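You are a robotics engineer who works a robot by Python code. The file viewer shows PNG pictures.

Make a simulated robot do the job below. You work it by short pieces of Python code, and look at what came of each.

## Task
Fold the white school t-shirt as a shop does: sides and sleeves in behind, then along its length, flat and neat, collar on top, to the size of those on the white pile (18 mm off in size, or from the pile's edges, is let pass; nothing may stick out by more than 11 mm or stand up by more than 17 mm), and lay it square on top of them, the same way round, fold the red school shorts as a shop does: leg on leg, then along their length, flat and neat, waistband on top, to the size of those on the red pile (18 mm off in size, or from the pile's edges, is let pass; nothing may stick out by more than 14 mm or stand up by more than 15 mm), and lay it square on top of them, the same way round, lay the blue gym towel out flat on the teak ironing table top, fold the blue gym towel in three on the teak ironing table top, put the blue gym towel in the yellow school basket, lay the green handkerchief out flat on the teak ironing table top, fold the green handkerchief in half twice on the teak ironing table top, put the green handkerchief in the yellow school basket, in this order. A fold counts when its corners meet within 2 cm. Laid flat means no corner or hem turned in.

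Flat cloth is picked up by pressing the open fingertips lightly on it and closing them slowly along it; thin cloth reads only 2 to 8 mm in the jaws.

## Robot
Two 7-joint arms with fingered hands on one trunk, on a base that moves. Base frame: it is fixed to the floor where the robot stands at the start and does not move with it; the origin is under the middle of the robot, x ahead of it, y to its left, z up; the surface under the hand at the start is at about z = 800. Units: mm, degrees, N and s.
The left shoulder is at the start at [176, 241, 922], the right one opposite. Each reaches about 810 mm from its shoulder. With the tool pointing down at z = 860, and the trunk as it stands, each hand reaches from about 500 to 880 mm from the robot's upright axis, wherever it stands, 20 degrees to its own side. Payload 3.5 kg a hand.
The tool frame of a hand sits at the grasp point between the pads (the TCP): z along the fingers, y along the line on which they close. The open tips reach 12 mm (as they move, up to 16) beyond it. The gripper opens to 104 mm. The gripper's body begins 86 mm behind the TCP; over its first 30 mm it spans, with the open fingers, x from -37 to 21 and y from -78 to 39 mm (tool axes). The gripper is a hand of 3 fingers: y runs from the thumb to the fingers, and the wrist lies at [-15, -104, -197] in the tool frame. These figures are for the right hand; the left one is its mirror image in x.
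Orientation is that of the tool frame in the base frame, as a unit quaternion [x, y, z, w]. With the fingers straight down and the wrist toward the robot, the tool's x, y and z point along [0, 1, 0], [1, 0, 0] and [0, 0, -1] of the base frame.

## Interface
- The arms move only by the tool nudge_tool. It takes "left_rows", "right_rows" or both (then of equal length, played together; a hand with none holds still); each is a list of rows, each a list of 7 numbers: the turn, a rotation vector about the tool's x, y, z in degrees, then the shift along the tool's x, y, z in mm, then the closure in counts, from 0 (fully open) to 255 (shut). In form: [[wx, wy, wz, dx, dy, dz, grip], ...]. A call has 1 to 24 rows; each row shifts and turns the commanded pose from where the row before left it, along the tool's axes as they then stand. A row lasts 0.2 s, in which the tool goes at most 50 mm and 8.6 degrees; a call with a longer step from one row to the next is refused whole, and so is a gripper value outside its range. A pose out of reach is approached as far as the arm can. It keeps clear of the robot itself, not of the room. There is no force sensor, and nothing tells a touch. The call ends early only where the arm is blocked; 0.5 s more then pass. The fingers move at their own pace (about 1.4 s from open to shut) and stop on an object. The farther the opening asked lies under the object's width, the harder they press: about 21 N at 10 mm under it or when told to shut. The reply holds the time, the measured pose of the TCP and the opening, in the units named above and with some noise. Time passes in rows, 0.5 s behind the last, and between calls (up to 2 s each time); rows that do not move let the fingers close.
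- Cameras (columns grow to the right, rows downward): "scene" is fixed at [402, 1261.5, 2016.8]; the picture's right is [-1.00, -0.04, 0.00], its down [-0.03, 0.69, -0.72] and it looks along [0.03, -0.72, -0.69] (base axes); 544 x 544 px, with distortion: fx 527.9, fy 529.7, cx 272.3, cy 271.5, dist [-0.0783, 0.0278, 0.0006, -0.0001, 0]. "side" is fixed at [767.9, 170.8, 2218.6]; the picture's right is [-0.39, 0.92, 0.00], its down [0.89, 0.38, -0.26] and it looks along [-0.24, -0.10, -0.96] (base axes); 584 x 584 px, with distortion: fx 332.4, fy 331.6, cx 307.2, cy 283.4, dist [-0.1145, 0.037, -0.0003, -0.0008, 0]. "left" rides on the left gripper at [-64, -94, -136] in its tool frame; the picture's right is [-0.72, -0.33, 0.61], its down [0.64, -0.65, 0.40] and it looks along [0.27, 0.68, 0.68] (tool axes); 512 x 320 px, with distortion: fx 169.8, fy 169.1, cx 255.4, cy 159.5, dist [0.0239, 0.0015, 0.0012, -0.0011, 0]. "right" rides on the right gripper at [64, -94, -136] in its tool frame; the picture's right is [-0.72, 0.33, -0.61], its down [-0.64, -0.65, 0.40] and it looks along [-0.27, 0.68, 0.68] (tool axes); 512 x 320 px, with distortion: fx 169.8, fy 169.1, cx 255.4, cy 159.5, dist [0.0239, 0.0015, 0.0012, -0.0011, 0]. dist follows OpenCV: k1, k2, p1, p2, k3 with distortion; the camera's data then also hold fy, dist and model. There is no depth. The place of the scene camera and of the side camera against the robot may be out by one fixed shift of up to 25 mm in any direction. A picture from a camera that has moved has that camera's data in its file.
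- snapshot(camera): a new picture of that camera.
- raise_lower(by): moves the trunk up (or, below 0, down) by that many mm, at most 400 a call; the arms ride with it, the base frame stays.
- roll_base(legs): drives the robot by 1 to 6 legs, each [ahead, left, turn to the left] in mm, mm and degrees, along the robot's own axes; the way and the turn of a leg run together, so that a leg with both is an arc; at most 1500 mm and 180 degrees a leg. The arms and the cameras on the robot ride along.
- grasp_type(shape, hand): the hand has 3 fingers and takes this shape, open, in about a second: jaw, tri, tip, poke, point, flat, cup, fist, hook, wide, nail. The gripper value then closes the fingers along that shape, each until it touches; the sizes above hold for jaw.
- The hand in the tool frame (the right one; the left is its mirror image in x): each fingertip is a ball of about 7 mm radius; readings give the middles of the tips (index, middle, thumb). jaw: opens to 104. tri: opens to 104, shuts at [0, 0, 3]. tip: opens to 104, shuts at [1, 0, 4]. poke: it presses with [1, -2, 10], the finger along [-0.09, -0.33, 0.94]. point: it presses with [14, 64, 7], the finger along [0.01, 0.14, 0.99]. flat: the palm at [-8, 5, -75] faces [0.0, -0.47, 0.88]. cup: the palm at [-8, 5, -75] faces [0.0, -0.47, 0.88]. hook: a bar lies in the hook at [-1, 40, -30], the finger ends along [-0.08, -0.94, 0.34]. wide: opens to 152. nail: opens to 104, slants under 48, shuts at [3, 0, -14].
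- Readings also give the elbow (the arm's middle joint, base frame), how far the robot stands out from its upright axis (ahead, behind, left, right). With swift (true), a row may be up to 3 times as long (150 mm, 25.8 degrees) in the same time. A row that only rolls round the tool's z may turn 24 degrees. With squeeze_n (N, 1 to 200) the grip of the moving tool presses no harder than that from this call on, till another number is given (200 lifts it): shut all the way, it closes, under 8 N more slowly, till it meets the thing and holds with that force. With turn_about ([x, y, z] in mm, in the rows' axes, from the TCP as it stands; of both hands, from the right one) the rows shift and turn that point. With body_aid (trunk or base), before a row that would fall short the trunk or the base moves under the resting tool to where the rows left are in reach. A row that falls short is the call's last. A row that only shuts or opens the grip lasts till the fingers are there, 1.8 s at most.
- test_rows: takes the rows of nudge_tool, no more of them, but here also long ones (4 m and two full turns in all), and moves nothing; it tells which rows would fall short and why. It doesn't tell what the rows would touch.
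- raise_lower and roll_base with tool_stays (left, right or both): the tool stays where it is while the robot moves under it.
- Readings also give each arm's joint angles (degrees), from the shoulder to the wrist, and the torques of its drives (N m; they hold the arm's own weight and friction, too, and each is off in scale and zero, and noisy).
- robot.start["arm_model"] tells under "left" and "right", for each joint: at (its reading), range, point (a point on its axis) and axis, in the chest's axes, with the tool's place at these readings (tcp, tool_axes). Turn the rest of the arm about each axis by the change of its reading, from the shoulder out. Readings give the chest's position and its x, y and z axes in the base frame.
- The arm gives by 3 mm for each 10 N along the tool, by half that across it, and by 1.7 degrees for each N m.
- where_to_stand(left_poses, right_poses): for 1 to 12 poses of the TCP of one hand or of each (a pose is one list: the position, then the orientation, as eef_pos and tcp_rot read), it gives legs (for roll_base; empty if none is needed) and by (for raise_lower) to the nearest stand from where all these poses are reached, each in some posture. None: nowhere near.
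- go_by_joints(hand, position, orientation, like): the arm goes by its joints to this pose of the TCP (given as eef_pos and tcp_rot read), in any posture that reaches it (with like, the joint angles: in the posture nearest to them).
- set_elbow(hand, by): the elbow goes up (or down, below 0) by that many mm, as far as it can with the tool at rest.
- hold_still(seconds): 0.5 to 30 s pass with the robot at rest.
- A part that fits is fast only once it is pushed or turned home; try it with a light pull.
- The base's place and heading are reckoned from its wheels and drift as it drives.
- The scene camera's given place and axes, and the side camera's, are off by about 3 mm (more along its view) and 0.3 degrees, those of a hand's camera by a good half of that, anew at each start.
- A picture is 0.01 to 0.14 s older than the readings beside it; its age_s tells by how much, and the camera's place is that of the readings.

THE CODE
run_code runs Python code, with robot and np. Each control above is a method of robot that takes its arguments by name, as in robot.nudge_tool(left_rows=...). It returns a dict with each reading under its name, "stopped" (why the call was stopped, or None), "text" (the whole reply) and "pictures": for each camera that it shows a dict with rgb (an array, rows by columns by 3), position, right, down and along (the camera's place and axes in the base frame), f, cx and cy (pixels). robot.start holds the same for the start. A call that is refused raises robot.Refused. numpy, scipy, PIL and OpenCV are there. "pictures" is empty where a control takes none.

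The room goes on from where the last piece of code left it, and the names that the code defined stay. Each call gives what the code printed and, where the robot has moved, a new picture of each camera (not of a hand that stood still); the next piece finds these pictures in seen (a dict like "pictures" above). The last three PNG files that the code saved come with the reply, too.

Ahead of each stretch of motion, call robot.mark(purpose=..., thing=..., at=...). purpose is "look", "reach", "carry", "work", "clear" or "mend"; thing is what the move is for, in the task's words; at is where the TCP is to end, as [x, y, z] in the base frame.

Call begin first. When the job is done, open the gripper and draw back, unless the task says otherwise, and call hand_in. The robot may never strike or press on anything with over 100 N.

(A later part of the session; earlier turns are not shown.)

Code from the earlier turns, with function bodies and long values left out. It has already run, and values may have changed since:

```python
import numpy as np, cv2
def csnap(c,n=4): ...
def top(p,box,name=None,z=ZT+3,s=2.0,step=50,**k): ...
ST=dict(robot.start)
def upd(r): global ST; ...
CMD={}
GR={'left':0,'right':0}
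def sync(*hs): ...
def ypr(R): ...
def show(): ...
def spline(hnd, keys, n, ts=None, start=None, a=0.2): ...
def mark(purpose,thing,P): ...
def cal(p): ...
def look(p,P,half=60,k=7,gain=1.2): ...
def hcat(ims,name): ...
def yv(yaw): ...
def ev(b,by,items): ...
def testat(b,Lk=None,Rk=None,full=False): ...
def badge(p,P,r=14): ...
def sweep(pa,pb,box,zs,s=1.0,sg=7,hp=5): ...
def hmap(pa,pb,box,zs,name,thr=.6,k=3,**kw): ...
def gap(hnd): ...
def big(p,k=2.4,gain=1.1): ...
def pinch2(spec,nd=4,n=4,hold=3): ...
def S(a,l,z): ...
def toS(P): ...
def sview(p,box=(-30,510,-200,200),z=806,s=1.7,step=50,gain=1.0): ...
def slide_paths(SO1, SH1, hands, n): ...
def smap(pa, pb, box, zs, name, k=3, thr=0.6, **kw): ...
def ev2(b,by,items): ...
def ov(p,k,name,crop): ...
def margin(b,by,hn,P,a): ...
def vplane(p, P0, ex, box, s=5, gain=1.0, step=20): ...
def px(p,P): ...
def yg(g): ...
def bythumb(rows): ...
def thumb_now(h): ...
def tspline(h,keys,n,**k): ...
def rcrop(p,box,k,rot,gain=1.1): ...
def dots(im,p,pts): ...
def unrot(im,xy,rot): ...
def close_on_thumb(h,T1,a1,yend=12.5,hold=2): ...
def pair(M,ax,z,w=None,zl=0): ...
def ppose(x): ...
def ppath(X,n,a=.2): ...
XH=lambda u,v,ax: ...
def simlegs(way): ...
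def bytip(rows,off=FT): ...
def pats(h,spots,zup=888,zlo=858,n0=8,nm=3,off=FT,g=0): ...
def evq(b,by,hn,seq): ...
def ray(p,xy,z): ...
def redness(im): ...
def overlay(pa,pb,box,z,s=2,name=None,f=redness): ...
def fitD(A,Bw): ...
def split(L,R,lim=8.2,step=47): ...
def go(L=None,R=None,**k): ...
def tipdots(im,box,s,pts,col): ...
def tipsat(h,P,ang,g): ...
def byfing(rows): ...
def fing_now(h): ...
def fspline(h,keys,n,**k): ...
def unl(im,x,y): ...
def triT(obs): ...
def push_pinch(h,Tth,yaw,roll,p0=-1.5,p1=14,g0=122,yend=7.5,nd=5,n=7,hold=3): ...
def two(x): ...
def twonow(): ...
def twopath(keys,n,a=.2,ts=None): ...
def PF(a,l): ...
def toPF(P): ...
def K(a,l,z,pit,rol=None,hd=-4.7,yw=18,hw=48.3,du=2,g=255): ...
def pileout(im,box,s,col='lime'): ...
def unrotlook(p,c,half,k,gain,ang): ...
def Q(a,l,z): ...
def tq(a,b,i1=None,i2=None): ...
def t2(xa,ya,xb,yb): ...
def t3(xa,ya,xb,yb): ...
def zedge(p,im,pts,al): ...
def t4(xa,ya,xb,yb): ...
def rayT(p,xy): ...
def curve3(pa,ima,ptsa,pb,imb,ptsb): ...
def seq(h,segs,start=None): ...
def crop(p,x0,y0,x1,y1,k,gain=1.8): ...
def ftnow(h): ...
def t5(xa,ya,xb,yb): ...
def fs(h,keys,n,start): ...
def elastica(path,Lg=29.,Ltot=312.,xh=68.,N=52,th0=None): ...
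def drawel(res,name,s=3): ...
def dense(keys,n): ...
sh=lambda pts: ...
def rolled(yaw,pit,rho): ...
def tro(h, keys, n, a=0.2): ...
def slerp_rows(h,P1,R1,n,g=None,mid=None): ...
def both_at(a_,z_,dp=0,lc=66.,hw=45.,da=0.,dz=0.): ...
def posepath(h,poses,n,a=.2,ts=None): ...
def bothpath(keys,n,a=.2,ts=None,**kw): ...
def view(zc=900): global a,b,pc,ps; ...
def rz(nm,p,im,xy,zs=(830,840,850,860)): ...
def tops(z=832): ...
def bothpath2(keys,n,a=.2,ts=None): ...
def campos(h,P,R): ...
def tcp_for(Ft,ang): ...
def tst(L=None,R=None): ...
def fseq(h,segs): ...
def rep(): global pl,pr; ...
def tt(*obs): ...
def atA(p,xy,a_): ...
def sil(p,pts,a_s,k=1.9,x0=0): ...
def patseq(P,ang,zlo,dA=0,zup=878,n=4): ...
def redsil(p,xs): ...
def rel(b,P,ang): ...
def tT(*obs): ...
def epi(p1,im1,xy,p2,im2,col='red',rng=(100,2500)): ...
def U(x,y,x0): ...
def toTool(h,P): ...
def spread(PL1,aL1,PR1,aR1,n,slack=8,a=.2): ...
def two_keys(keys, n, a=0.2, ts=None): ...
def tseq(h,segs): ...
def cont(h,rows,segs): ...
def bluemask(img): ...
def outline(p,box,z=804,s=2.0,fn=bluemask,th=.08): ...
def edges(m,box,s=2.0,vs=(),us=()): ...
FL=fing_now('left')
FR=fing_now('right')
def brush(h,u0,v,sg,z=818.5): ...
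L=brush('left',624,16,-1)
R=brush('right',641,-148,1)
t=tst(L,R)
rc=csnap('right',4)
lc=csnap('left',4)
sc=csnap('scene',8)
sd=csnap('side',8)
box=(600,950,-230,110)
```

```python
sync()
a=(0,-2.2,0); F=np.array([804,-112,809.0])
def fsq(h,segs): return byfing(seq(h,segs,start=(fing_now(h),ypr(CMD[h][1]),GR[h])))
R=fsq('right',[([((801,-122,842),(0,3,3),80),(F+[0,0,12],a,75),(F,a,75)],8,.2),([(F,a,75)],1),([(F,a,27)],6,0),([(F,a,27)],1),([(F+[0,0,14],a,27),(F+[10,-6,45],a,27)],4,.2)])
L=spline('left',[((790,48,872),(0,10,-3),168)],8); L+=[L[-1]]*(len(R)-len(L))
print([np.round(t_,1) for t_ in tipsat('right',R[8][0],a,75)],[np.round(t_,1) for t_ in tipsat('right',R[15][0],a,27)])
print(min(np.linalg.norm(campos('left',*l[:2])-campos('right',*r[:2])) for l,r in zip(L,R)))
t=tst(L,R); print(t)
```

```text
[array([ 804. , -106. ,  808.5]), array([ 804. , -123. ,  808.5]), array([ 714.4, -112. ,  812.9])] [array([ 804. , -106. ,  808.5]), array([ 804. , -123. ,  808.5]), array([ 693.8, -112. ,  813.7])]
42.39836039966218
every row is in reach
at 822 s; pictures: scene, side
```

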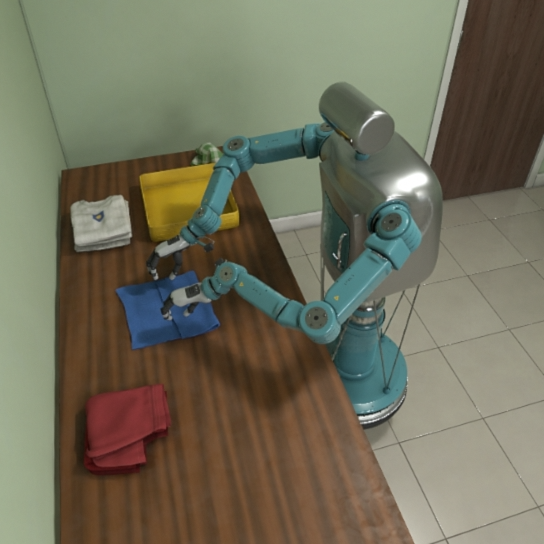

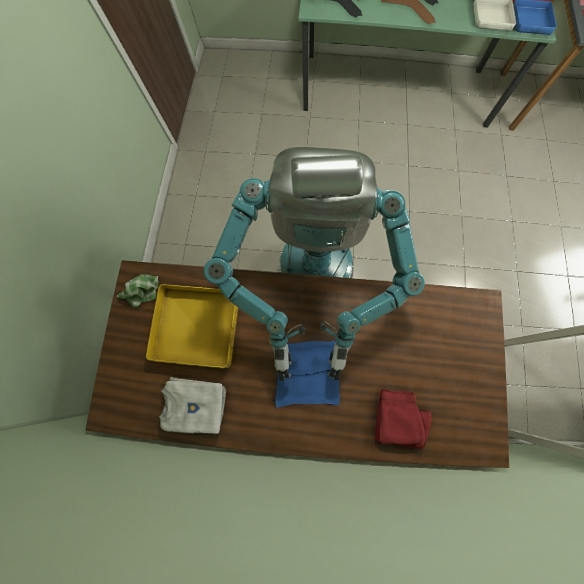

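```python
L=spline('left',[((815,62,872),(0,14,-14),168)],7); L+=[L[-1]]*(len(R)-len(L))
print(min(np.linalg.norm(campos('left',*l[:2])-campos('right',*r[:2])) for l,r in zip(L,R)))
t=tst(L,R); print(t)
if t.startswith('every'):
    mark('mend','blue gym towel',R[15][0]); go(L,R); show(); print(ST['left_elbow'],ST['right_elbow'])
    rc=csnap('right',3); lc=csnap('left',3); sc=csnap('scene',6); sd=csnap('side',6)
    hcat([top(sd,box,None,z=808,s=2.7,gain=1.5,step=20),top(sc,box,None,z=808,s=2.7,gain=1.5,step=20)],'a.png')
    hcat([top(lc,box,None,z=808.5,s=2.7,gain=1.8,step=20),top(rc,box,None,z=808.5,s=2.7,gain=1.8,step=20)],'b.png')
```

```text
79.88969689262113
every row is in reach
left P [815.3  62.4 873. ] ypr [  0.2  14.6 -14. ] w 36.5 meas-cmd [0.3 0.4 1. ] tips [[-6.6, 25.1, 3.7], [11.3, 25.3, 4.5], [-0.4, -26.7, 2.6]] tipz [870.3 865.2 857.1]
     q [73.6, 24.7, -69.0, 69.3, 31.6, -46.1, 61.1] tau [13.55, 0.63, 5.91, 2.21, -0.4, 0.55, 0.05]
right P [ 758.5 -117.9  857.8] ypr [-0.5 -2.1 -0. ] w 95.6 meas-cmd [-0.9  0.1 -1.8] tips [[6.4, 53.1, 3.7], [-10.8, 54.3, 3.3], [0.7, -55.1, 3.2]] tipz [845.1 845.5 849.7]
     q [93.0, 9.9, -99.1, 61.6, 57.2, -59.2, 64.5] tau [22.84, -0.46, 3.28, 0.45, -0.41, 0.26, 0.22]
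[338.1, 394.0, 1040.7] [538.5, -179.8, 1115.5]
at 827 s; pictures: scene, right, left, side, a.png, b.png
```

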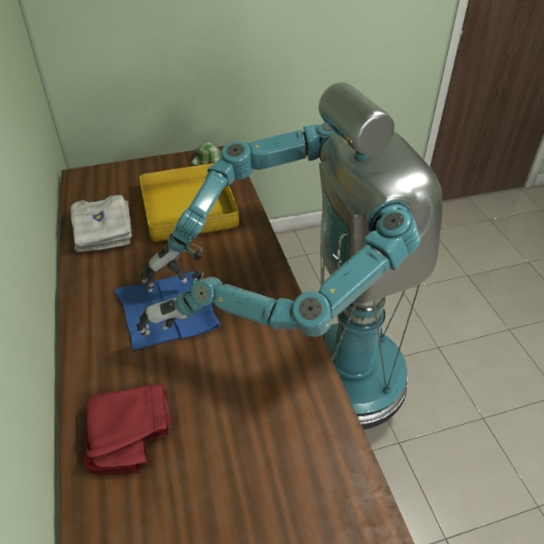

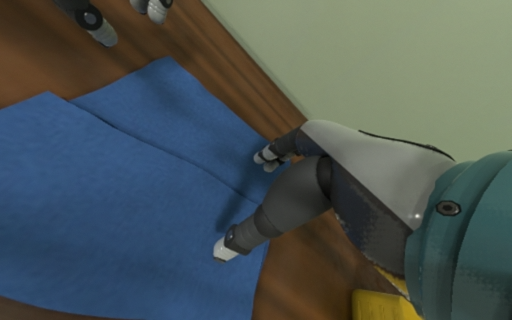

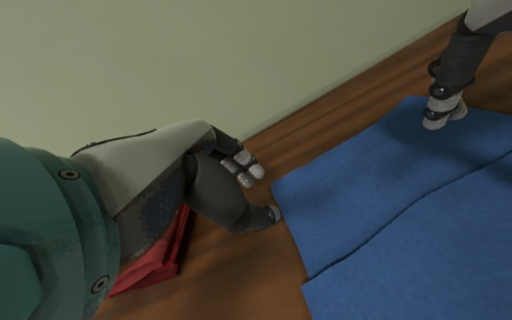

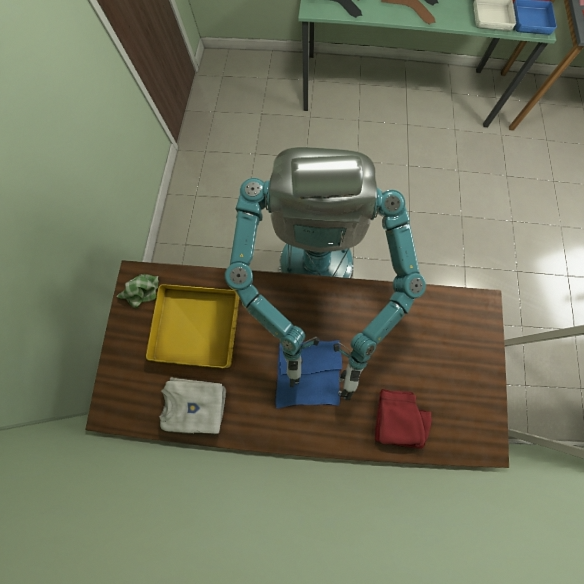

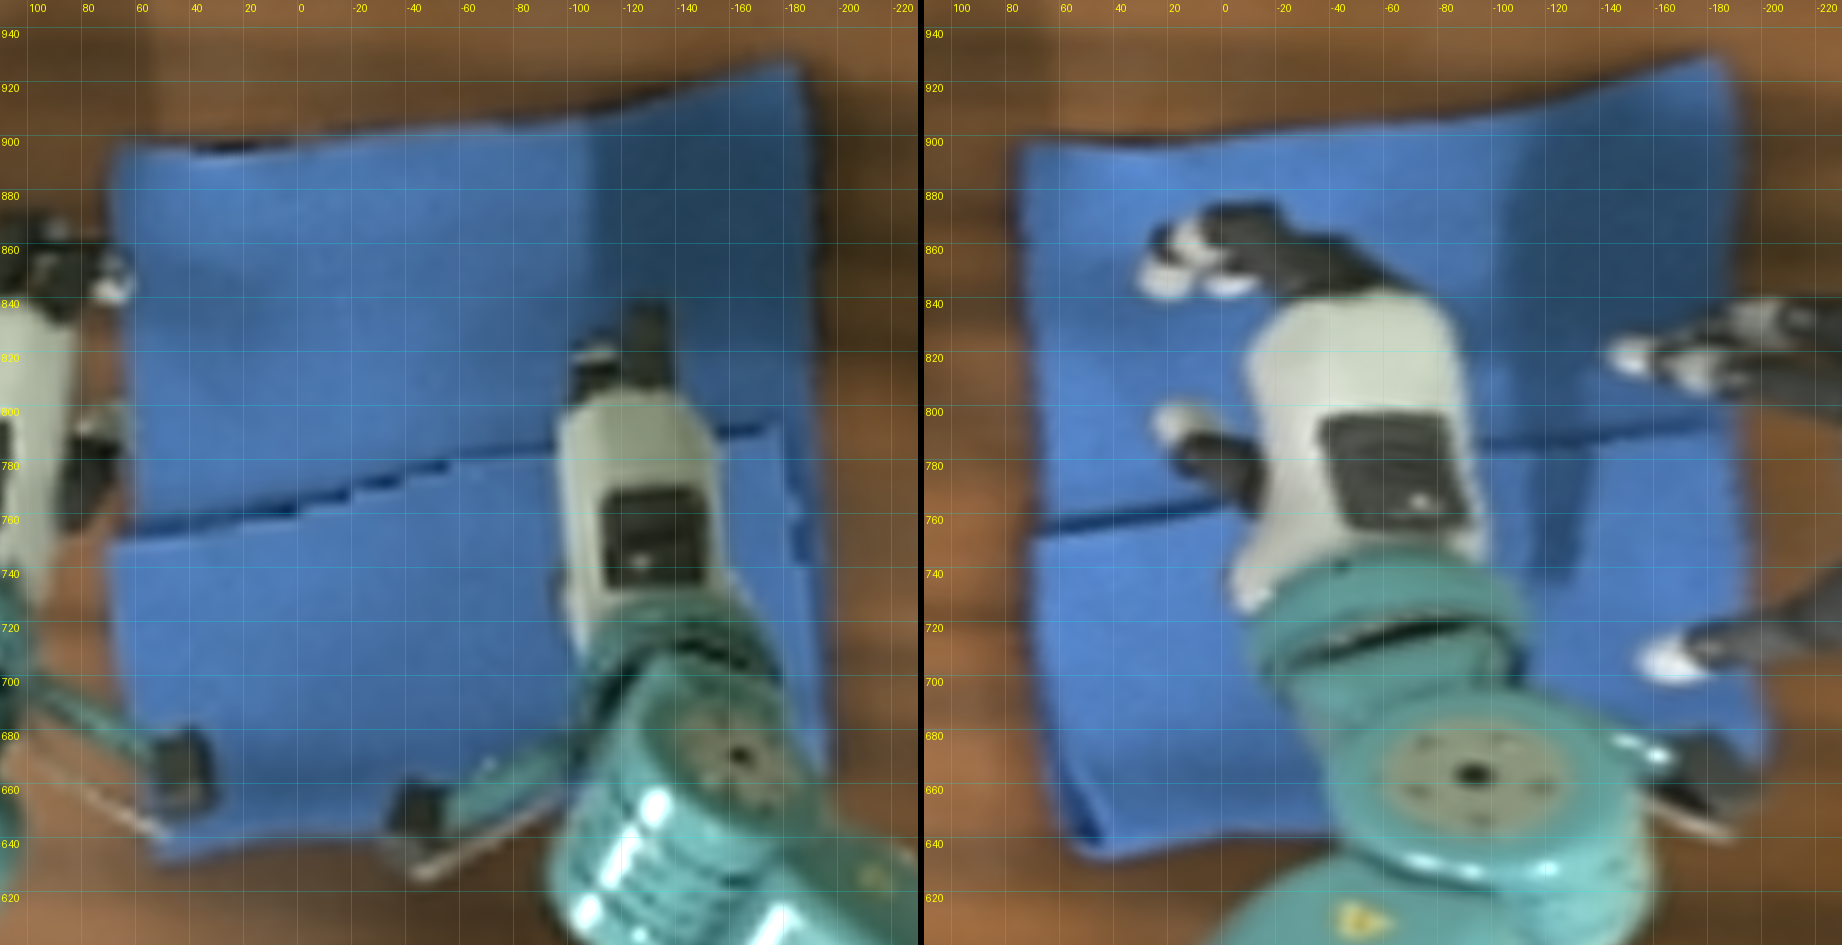

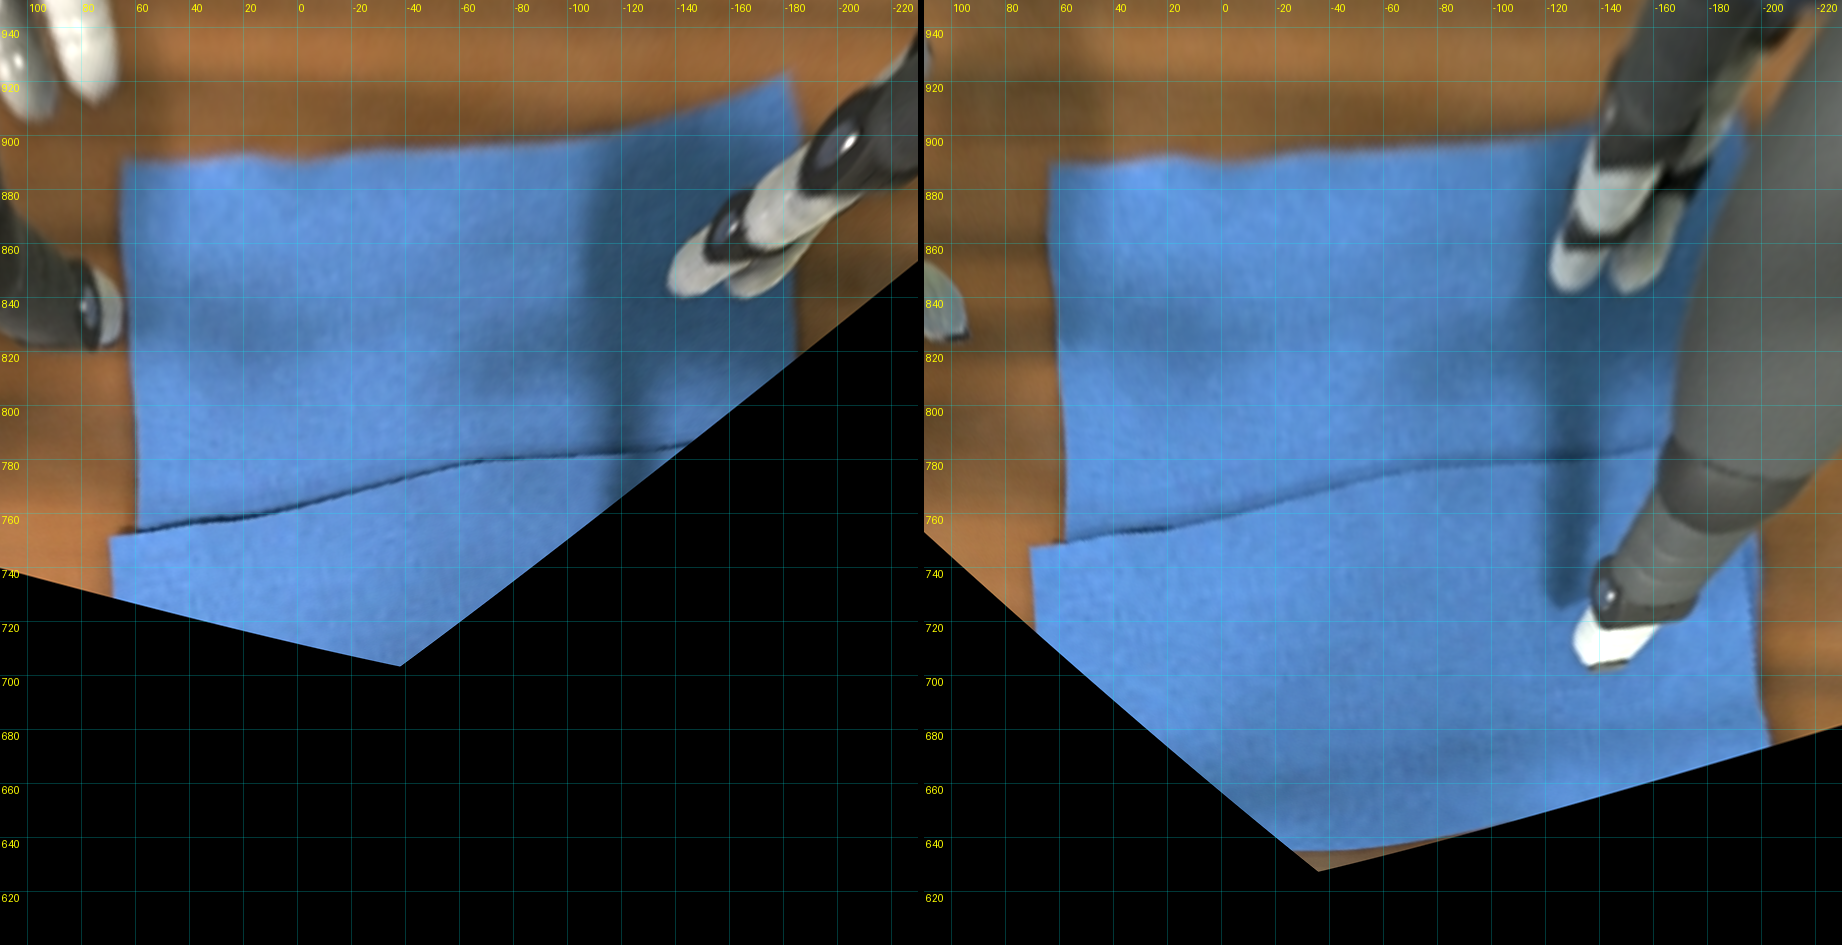

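```python
sync()
a=(42,-3.2,0); F=np.array([799,-22,808.5])
R=fsq('right',[([((803,-45,840),(32,-3,0),135),(F+[0,0,12],a,148),(F,a,148)],9,.2),([(F,a,148)],1),([(F,a,80)],7,0)])
print([np.round(t_,1) for t_ in tipsat('right',R[9][0],a,148)],[np.round(t_,1) for t_ in tipsat('right',R[-1][0],a,80)])
L=spline('left',[((822,85,885),(0,14,-18),168)],6); L+=[L[-1]]*(len(R)-len(L))
print(min(np.linalg.norm(campos('left',*l[:2])-campos('right',*r[:2])) for l,r in zip(L,R)), min(np.linalg.norm(campos('left',*l[:2])-(r[0]+r[1]@np.array([0,-20,-110]))) for l,r in zip(L,R)))
t=tst(L,R); print(t)
if t.startswith('every'):
    mark('mend','blue gym towel',R[-1][0]); go(L,R); show()
    rc=csnap('right',3); lc=csnap('left',3); sc=csnap('scene',6); sd=csnap('side',6)
    hcat([top(sd,box,None,z=808,s=2.7,gain=1.5,step=20),top(sc,box,None,z=808,s=2.7,gain=1.5,step=20)],'a.png')
    hcat([top(lc,box,None,z=808.5,s=2.7,gain=1.8,step=20),top(rc,box,None,z=808.5,s=2.7,gain=1.8,step=20)],'b.png')
```

```text
[array([795. , -17.6, 808. ]), array([806.3, -30.2, 808. ]), array([754.8, -61.8, 812.3])] [array([795. , -17.6, 808. ]), array([806.3, -30.2, 808. ]), array([733.9, -80.6, 813.9])]
84.96890916718124 146.42123620646797
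right hand would fall short: row 8 (row 8: the arm is stretched; short by 15.0 mm and 3.0 degrees; another posture of the arm reaches the last pose; with body_aid the robot looks for a place from which the rows are in reach)
at 827 s; pictures: scene, side
```

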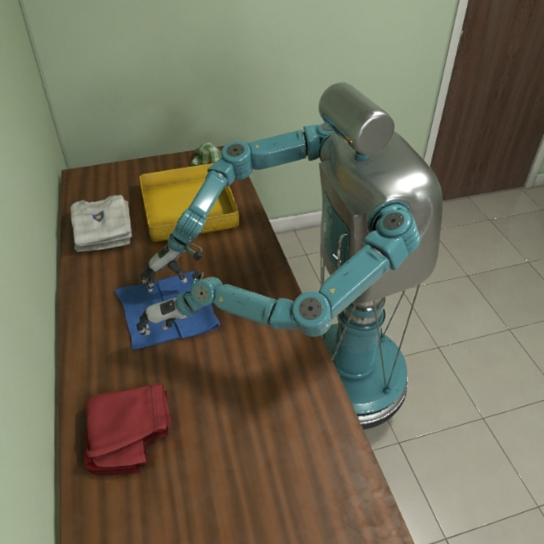

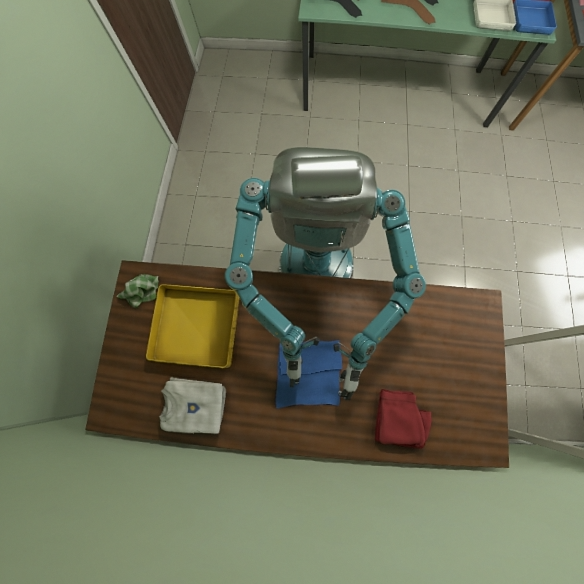

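```python
mark('reach','blue gym towel',CMD['right'][0])
r=upd(robot.raise_lower(by=-125,tool_stays='both')); sync(); print(r['stopped'],ST['left_elbow'],ST['right_elbow'],ST['chest position'])
R=fsq('right',[([((803,-45,840),(32,-3,0),135),(F+[0,0,12],a,148),(F,a,148)],9,.2),([(F,a,148)],1),([(F,a,80)],7,0)])
L=spline('left',[((822,85,885),(0,14,-18),168)],6); L+=[L[-1]]*(len(R)-len(L))
t=tst(L,R); print(t)
if t.startswith('every') and min(ST['left_elbow'][2],ST['right_elbow'][2])>910:
    mark('mend','blue gym towel',R[-1][0]); go(L,R); show(); print(ST['left_elbow'],ST['right_elbow'])
    rc=csnap('right',3); lc=csnap('left',3); sc=csnap('scene',6); sd=csnap('side',6)
    hcat([top(sd,box,None,z=808,s=2.7,gain=1.5,step=20),top(sc,box,None,z=808,s=2.7,gain=1.5,step=20)],'a.png')
    hcat([top(lc,box,None,z=808.5,s=2.7,gain=1.8,step=20),top(rc,box,None,z=808.5,s=2.7,gain=1.8,step=20)],'b.png')
```

```text
None [374.4, 446.4, 958.7] [596.5, -209.2, 1059.2] [207.4, 1.4, 1034.5]
every row is in reach
left P [824.3  86.3 883. ] ypr [ -0.1  13.7 -17.7] w 36.5 meas-cmd [ 2.3  1.3 -2. ] tips [[-6.6, 25.1, 3.7], [11.3, 25.3, 4.5], [-0.4, -26.7, 2.6]] tipz [880.3 874.1 867.7]
     q [88.9, 35.3, -60.0, 89.1, 44.3, -63.4, 58.3] tau [13.17, 1.61, 6.48, 1.68, -0.42, 0.63, 0.03]
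right P [768.7 -49.4 817.3] ypr [42.1 -2.8 -0.1] w 69.4 meas-cmd [1.8 1.5 2.9] tips [[5.6, 40.3, 4.8], [-11.4, 41.2, 4.1], [0.3, -37.2, 4.3]] tipz [803.5 804.2 807.8]
     q [104.8, 10.4, -87.1, 64.7, 78.7, -57.7, 14.0] tau [17.93, -0.32, 2.08, 0.84, 0.02, -0.62, 0.12]
[362.6, 454.2, 959.0] [586.0, -167.1, 1016.5]
at 833 s; pictures: scene, right, left, side, a.png, b.png
```

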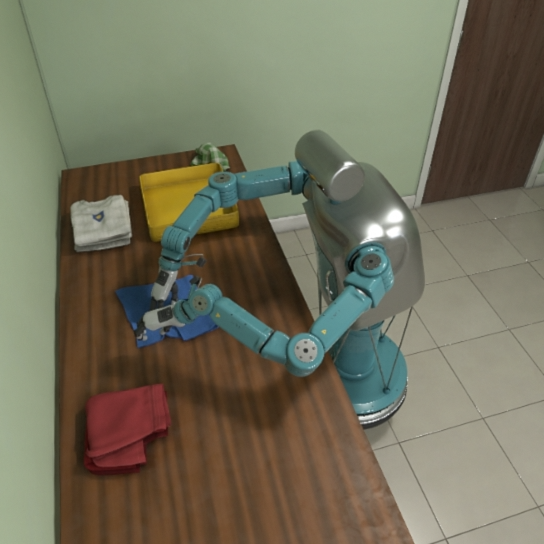

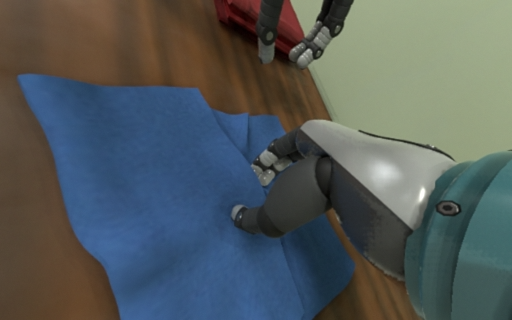

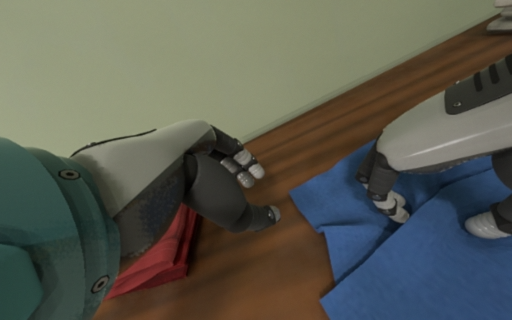

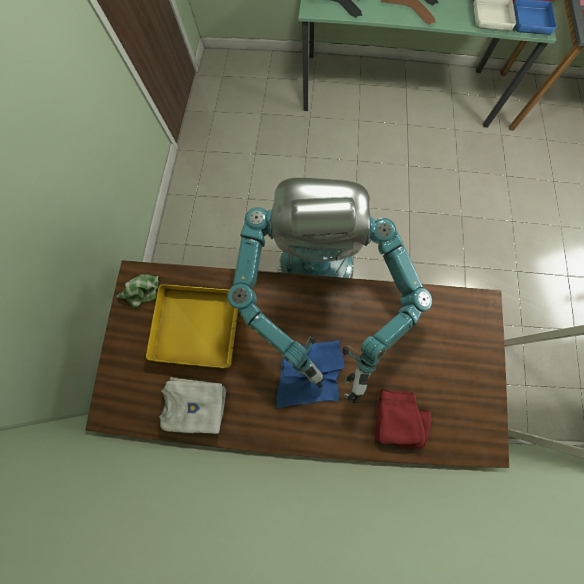

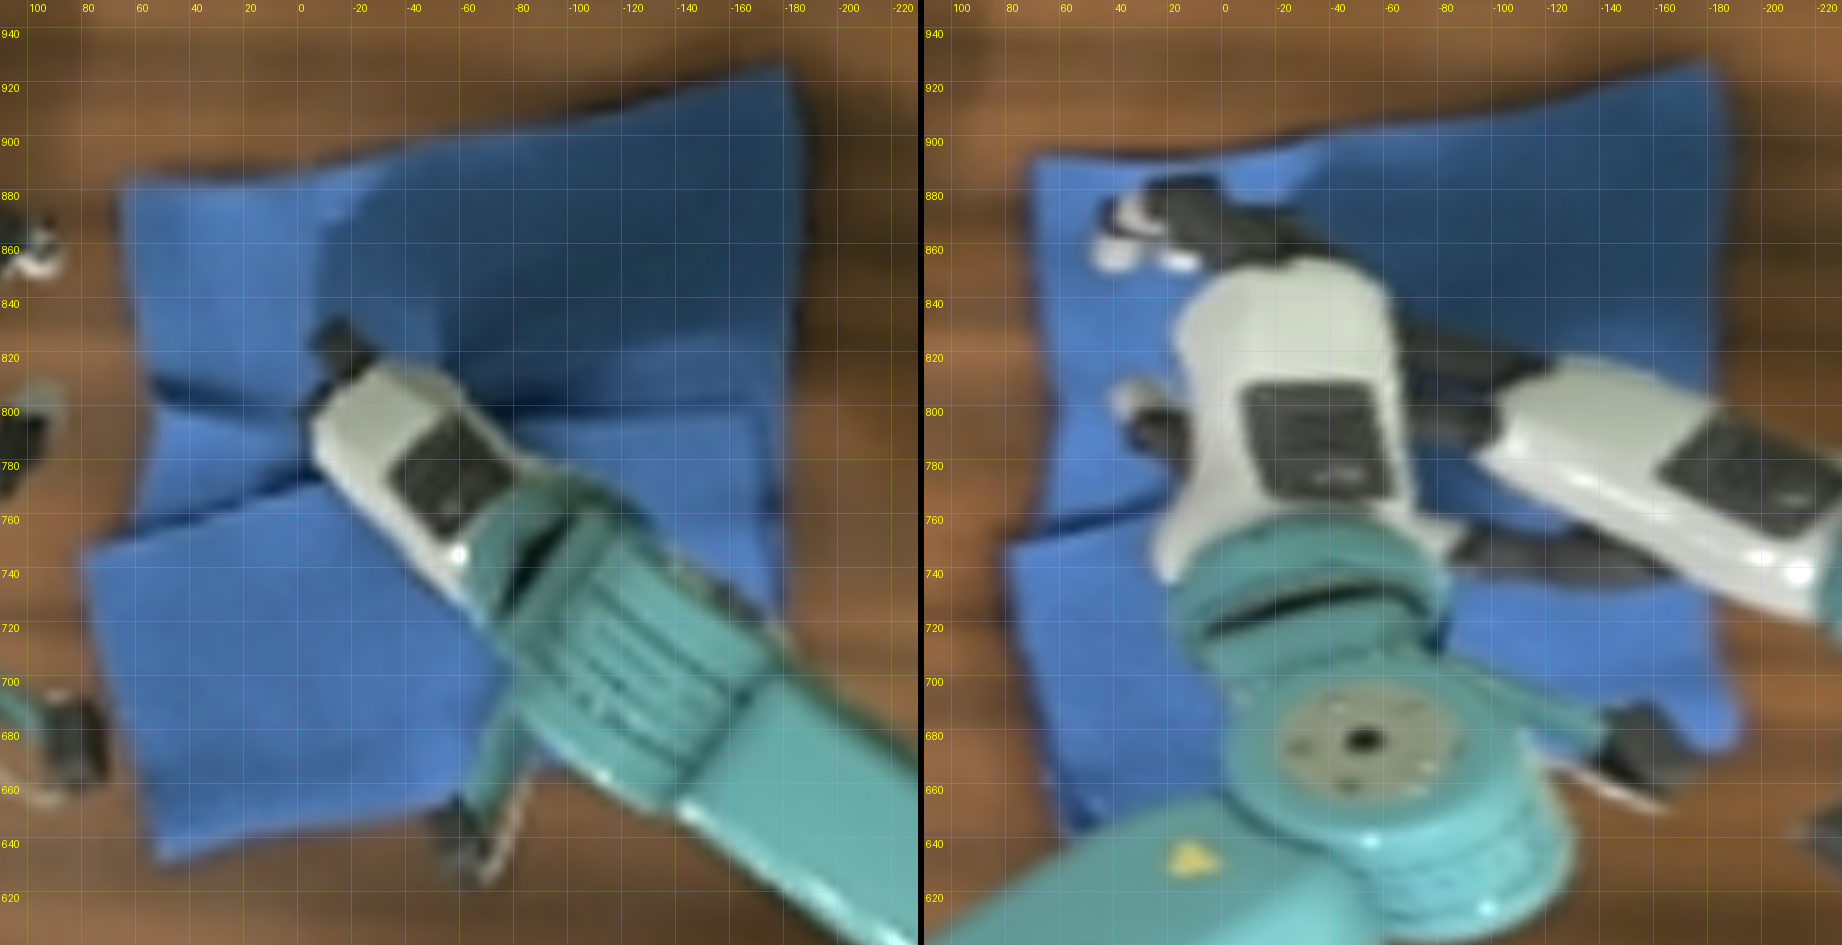

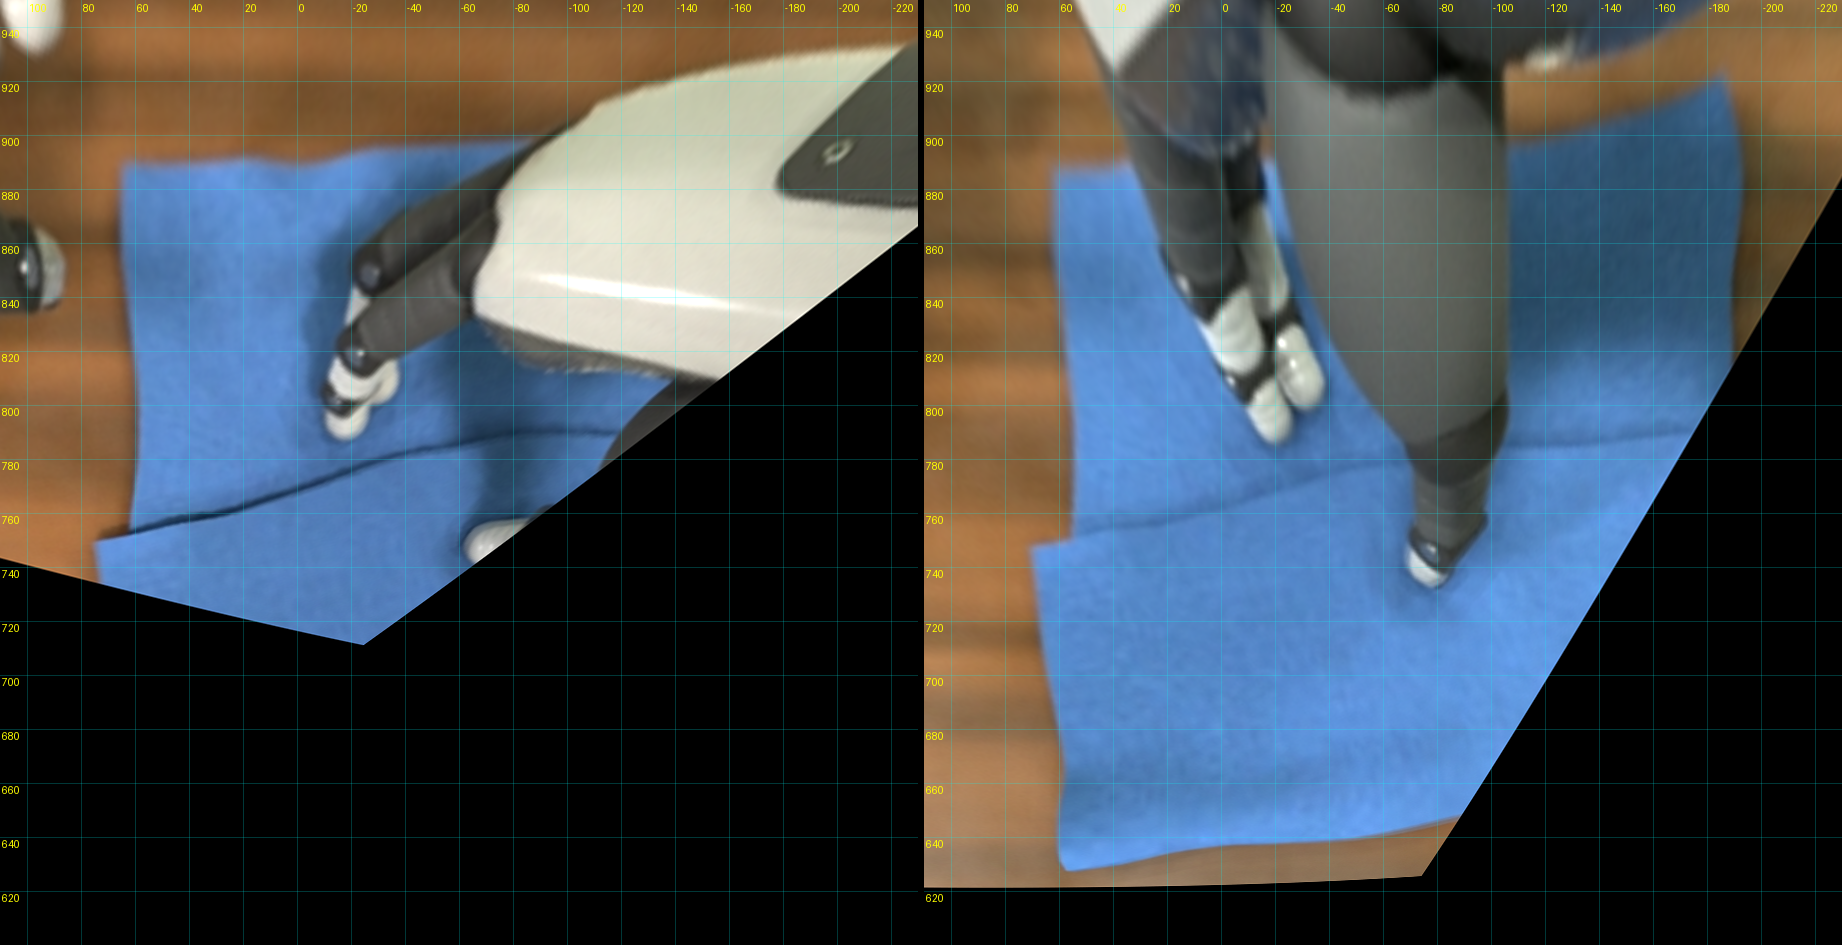

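```python
r=robot.snapshot(camera='right'); print(r['text'][:1500])
print(GR)
print([round(x[2]) for x in R])
```

```text
taken
{'left': 168, 'right': 80}
[35, 58, 83, 104, 121, 134, 145, 148, 148, 148, 138, 129, 119, 109, 99, 90, 80]
at 834 s; pictures: none, as the robot has not moved
```

```python
r=upd(robot.hold_still(seconds=0.5)); print(r['text'][:1800]); show()
rc=csnap('right',3); lc=csnap('left',3); sc=csnap('scene',6); sd=csnap('side',6)
hcat([top(lc,box,None,z=808.5,s=2.7,gain=1.8,step=20),top(rc,box,None,z=808.5,s=2.7,gain=1.8,step=20)],'b.png')
hcat([crop(lc,256,100,512,320,3,2.0),crop(rc,60,40,380,320,3,2.0)],'a.png')
```

```text
time_s: 834.9
left_eef_pos: [763.8, 314.7, 883.0]
left_tcp_rot: [0.577, 0.793, 0.002, 0.193]
left_width: 36.5
left_shape: jaw
left_fingertips: [[-6.6, 25.1, 3.7], [11.3, 25.3, 4.5], [-0.4, -26.7, 2.6]]
left_joint angles: [88.9, 35.3, -60.0, 89.1, 44.3, -63.4, 58.3]
left_joint torques: [12.78, 1.19, 6.5, 1.42, -0.43, 0.63, 0.05]
left_elbow: [362.6, 454.2, 959.0]
right_eef_pos: [747.2, 168.6, 816.8]
right_tcp_rot: [0.276, 0.961, -0.028, -0.009]
right_width: 26.9
right_shape: jaw
right_fingertips: [[6.5, 17.5, 3.3], [-11.0, 20.2, 3.7], [-0.3, -19.4, 2.2]]
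right_joint angles: [104.8, 10.2, -87.2, 64.4, 78.8, -58.0, 13.8]
right_joint torques: [18.9, -0.84, 2.48, 0.69, -0.01, -0.06, 0.12]
right_elbow: [585.1, -169.1, 1014.3]
trunk travel left (down, up): [-130.0, 624.0]
robot x, y, heading: [102.9, -29.9, 15.5]
stands out: [783.0, 240.0, 471.0, 332.0]
chest position: [207.7, 1.5, 1034.4]
chest axes: [[0.9182, 0.2555, -0.3028], [-0.268, 0.9634, 0.0], [0.2917, 0.0812, 0.953]]
left P [824.2  86.1 883. ] ypr [ -0.1  13.7 -17.7] w 36.5 meas-cmd [ 2.2  1.1 -2. ] tips [[-6.6, 25.1, 3.7], [11.3, 25.3, 4.5], [-0.4, -26.7, 2.6]] tipz [880.3 874.1 867.7]
     q [88.9, 35.3, -60.0, 89.1, 44.3, -63.4, 58.3] tau [12.78, 1.19, 6.5, 1.42, -0.43, 0.63, 0.05]
right P [768.4 -50.  816.8] ypr [42.1 -3.4  0.1] w 26.9 meas-cmd [1.5 1.  2.4] tips [[6.5, 17.5, 3.3], [-11.0, 20.2, 3.7], [-0.3, -19.4, 2.2]] tipz [805.5 804.9 808.7]
     q [104.8, 10.2, -87.2, 64.4, 78.8, -58.0, 13.8] tau [18.9, -0.84, 2.48, 0.69, -0.01, -0.06, 0.12]
at 835 s; pictures: scene, right, side, b.png, a.png
```

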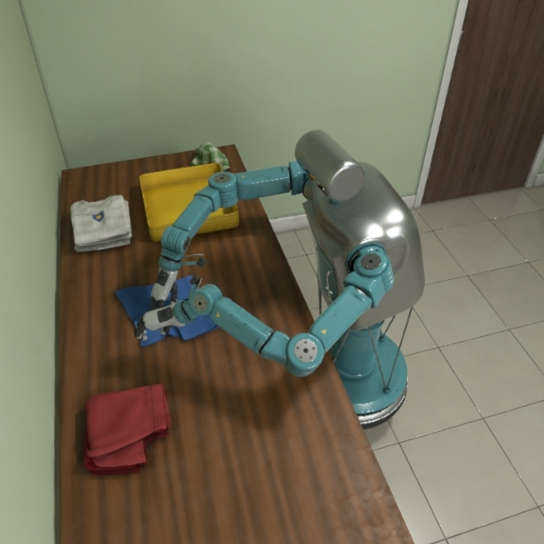

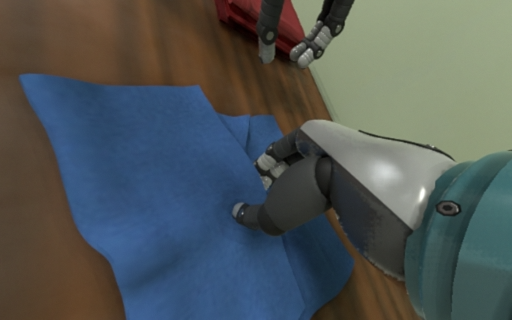

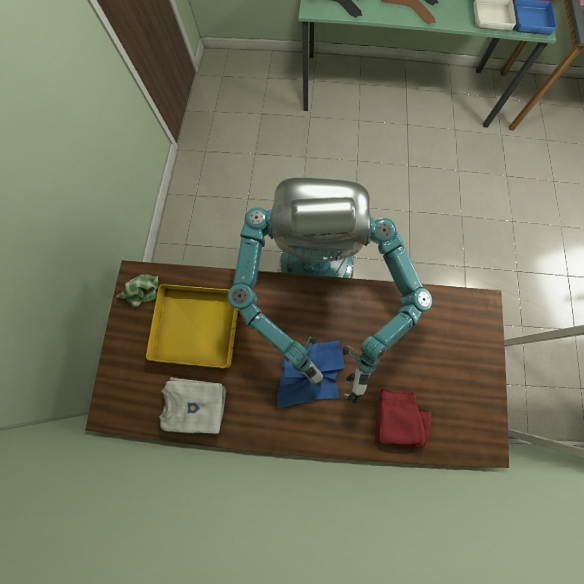

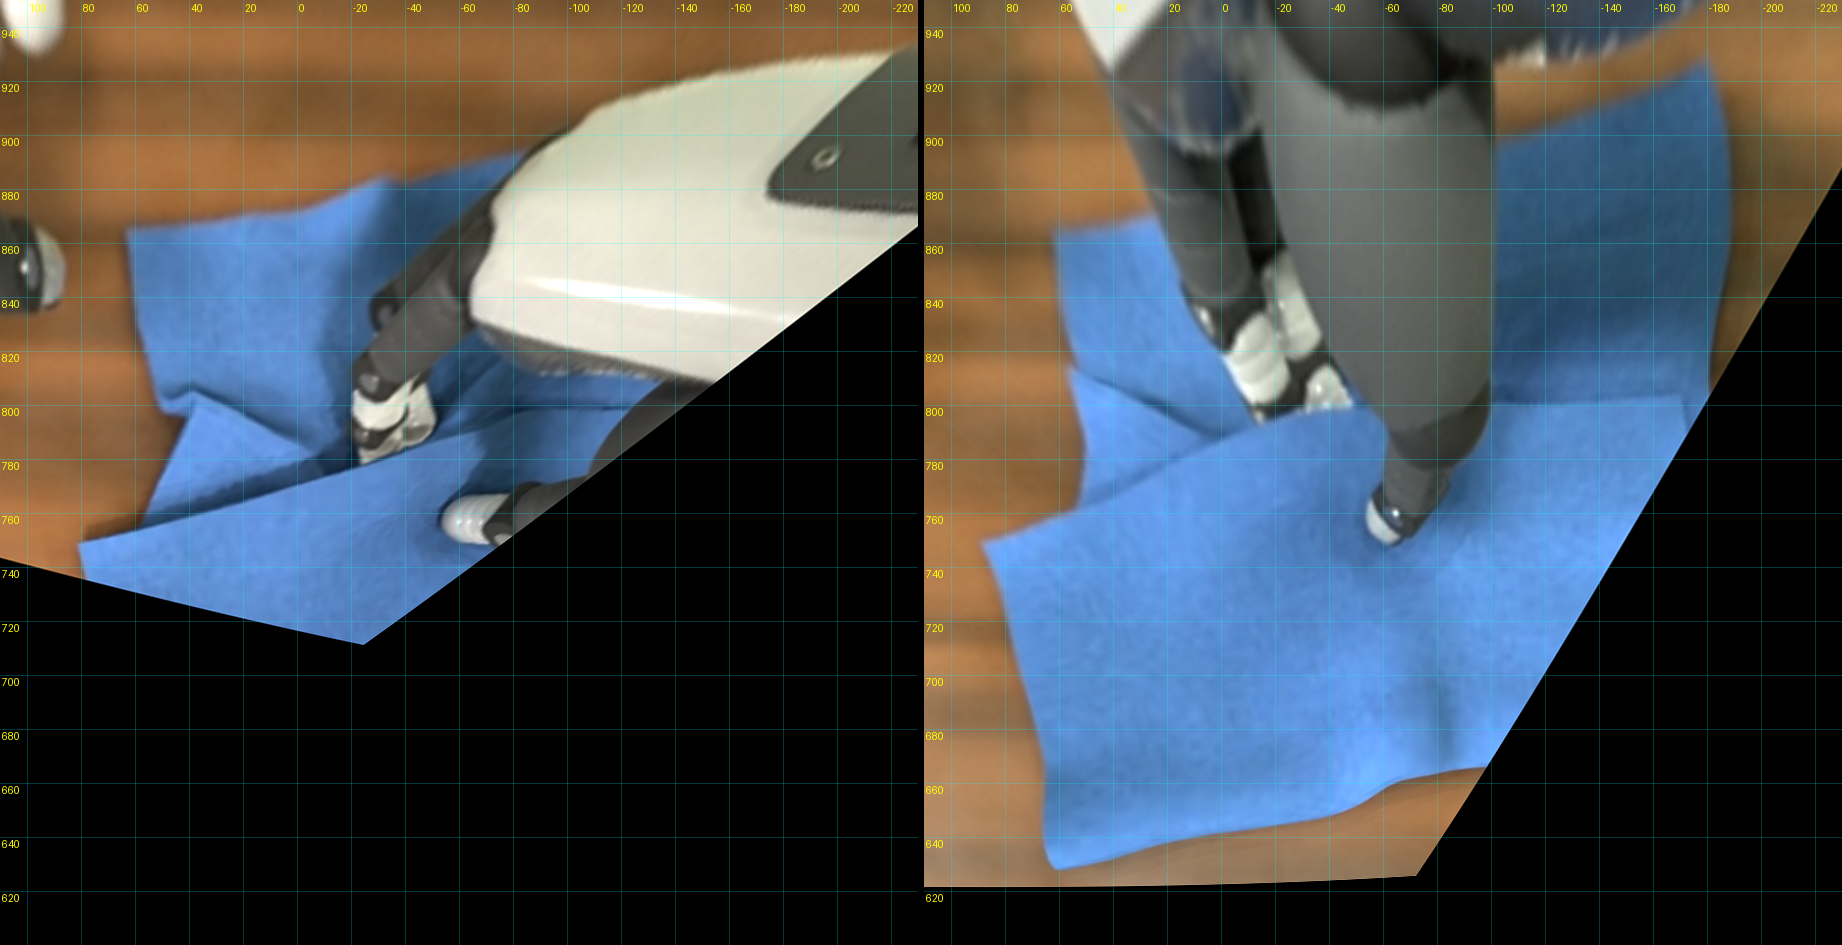

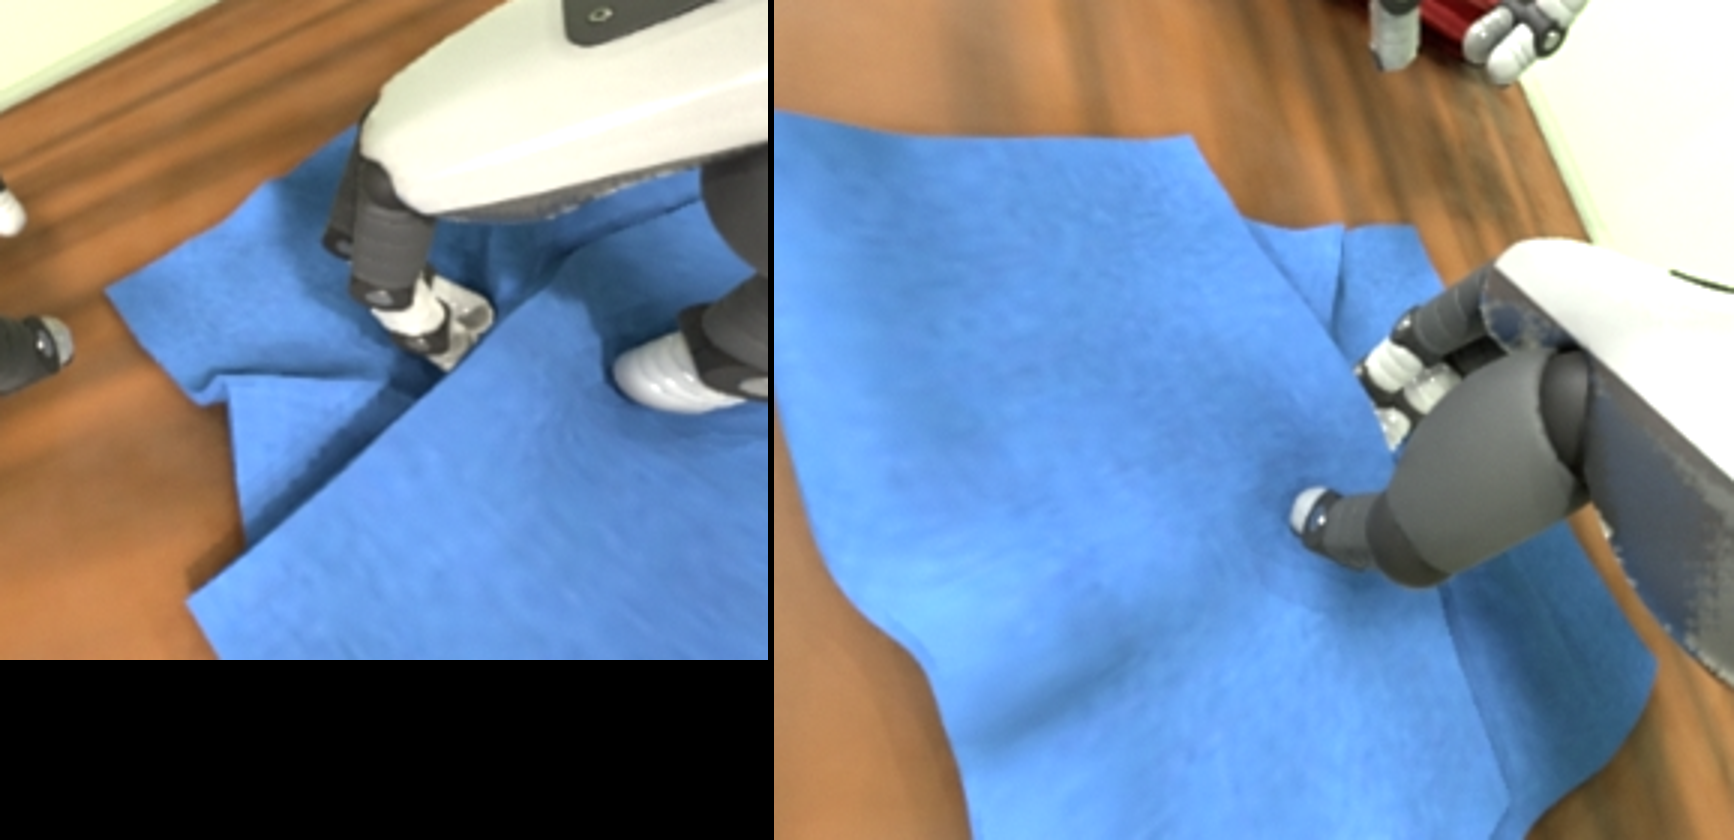

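```python
P,R_=CMD['right']
R=[(P+[0,0,.6],R_,45),(P+[0,0,1.2],R_,45),(P+[0,0,8],R_,45),(P+[2,-3,25],R_,45)]
R=cont('right',R,[([((800,-110,872),(22,3,4),45),((825,-165,880),(5,8,6),45)],6,.25)])
t=tst(None,R); print(t)
mark('mend','blue gym towel',R[-1][0]); go(None,R); show()
rc=csnap('right',3); lc=csnap('left',3); sc=csnap('scene',6); sd=csnap('side',6)
hcat([top(sd,box,None,z=808,s=2.7,gain=1.5,step=20),top(sc,box,None,z=808,s=2.7,gain=1.5,step=20)],'a.png')
hcat([top(lc,box,None,z=808.5,s=2.7,gain=1.8,step=20),top(rc,box,None,z=808.5,s=2.7,gain=1.8,step=20)],'b.png')
```

```text
every row is in reach
left P [824.5  85.9 882.9] ypr [ -0.1  13.7 -17.7] w 36.5 meas-cmd [ 2.5  0.9 -2.1] tips [[-6.6, 25.1, 3.7], [11.3, 25.3, 4.5], [-0.4, -26.7, 2.6]] tipz [880.2 874.  867.6]
     q [88.8, 35.3, -60.1, 89.0, 44.3, -63.3, 58.3] tau [13.02, 1.16, 6.19, 1.42, -0.47, 0.53, 0.11]
right P [ 826.6 -164.4  879.3] ypr [5.  7.8 6.1] w 84.6 meas-cmd [ 1.6  0.6 -0.7] tips [[6.8, 49.0, 3.5], [-11.5, 50.8, 3.7], [-0.2, -51.2, 3.0]] tipz [876.2 874.3 862.4]
     q [109.4, 25.6, -87.4, 77.5, 58.9, -60.4, 56.8] tau [21.25, -1.13, 4.03, -0.06, -0.32, 0.63, 0.09]
at 838 s; pictures: scene, right, side, a.png, b.png
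```

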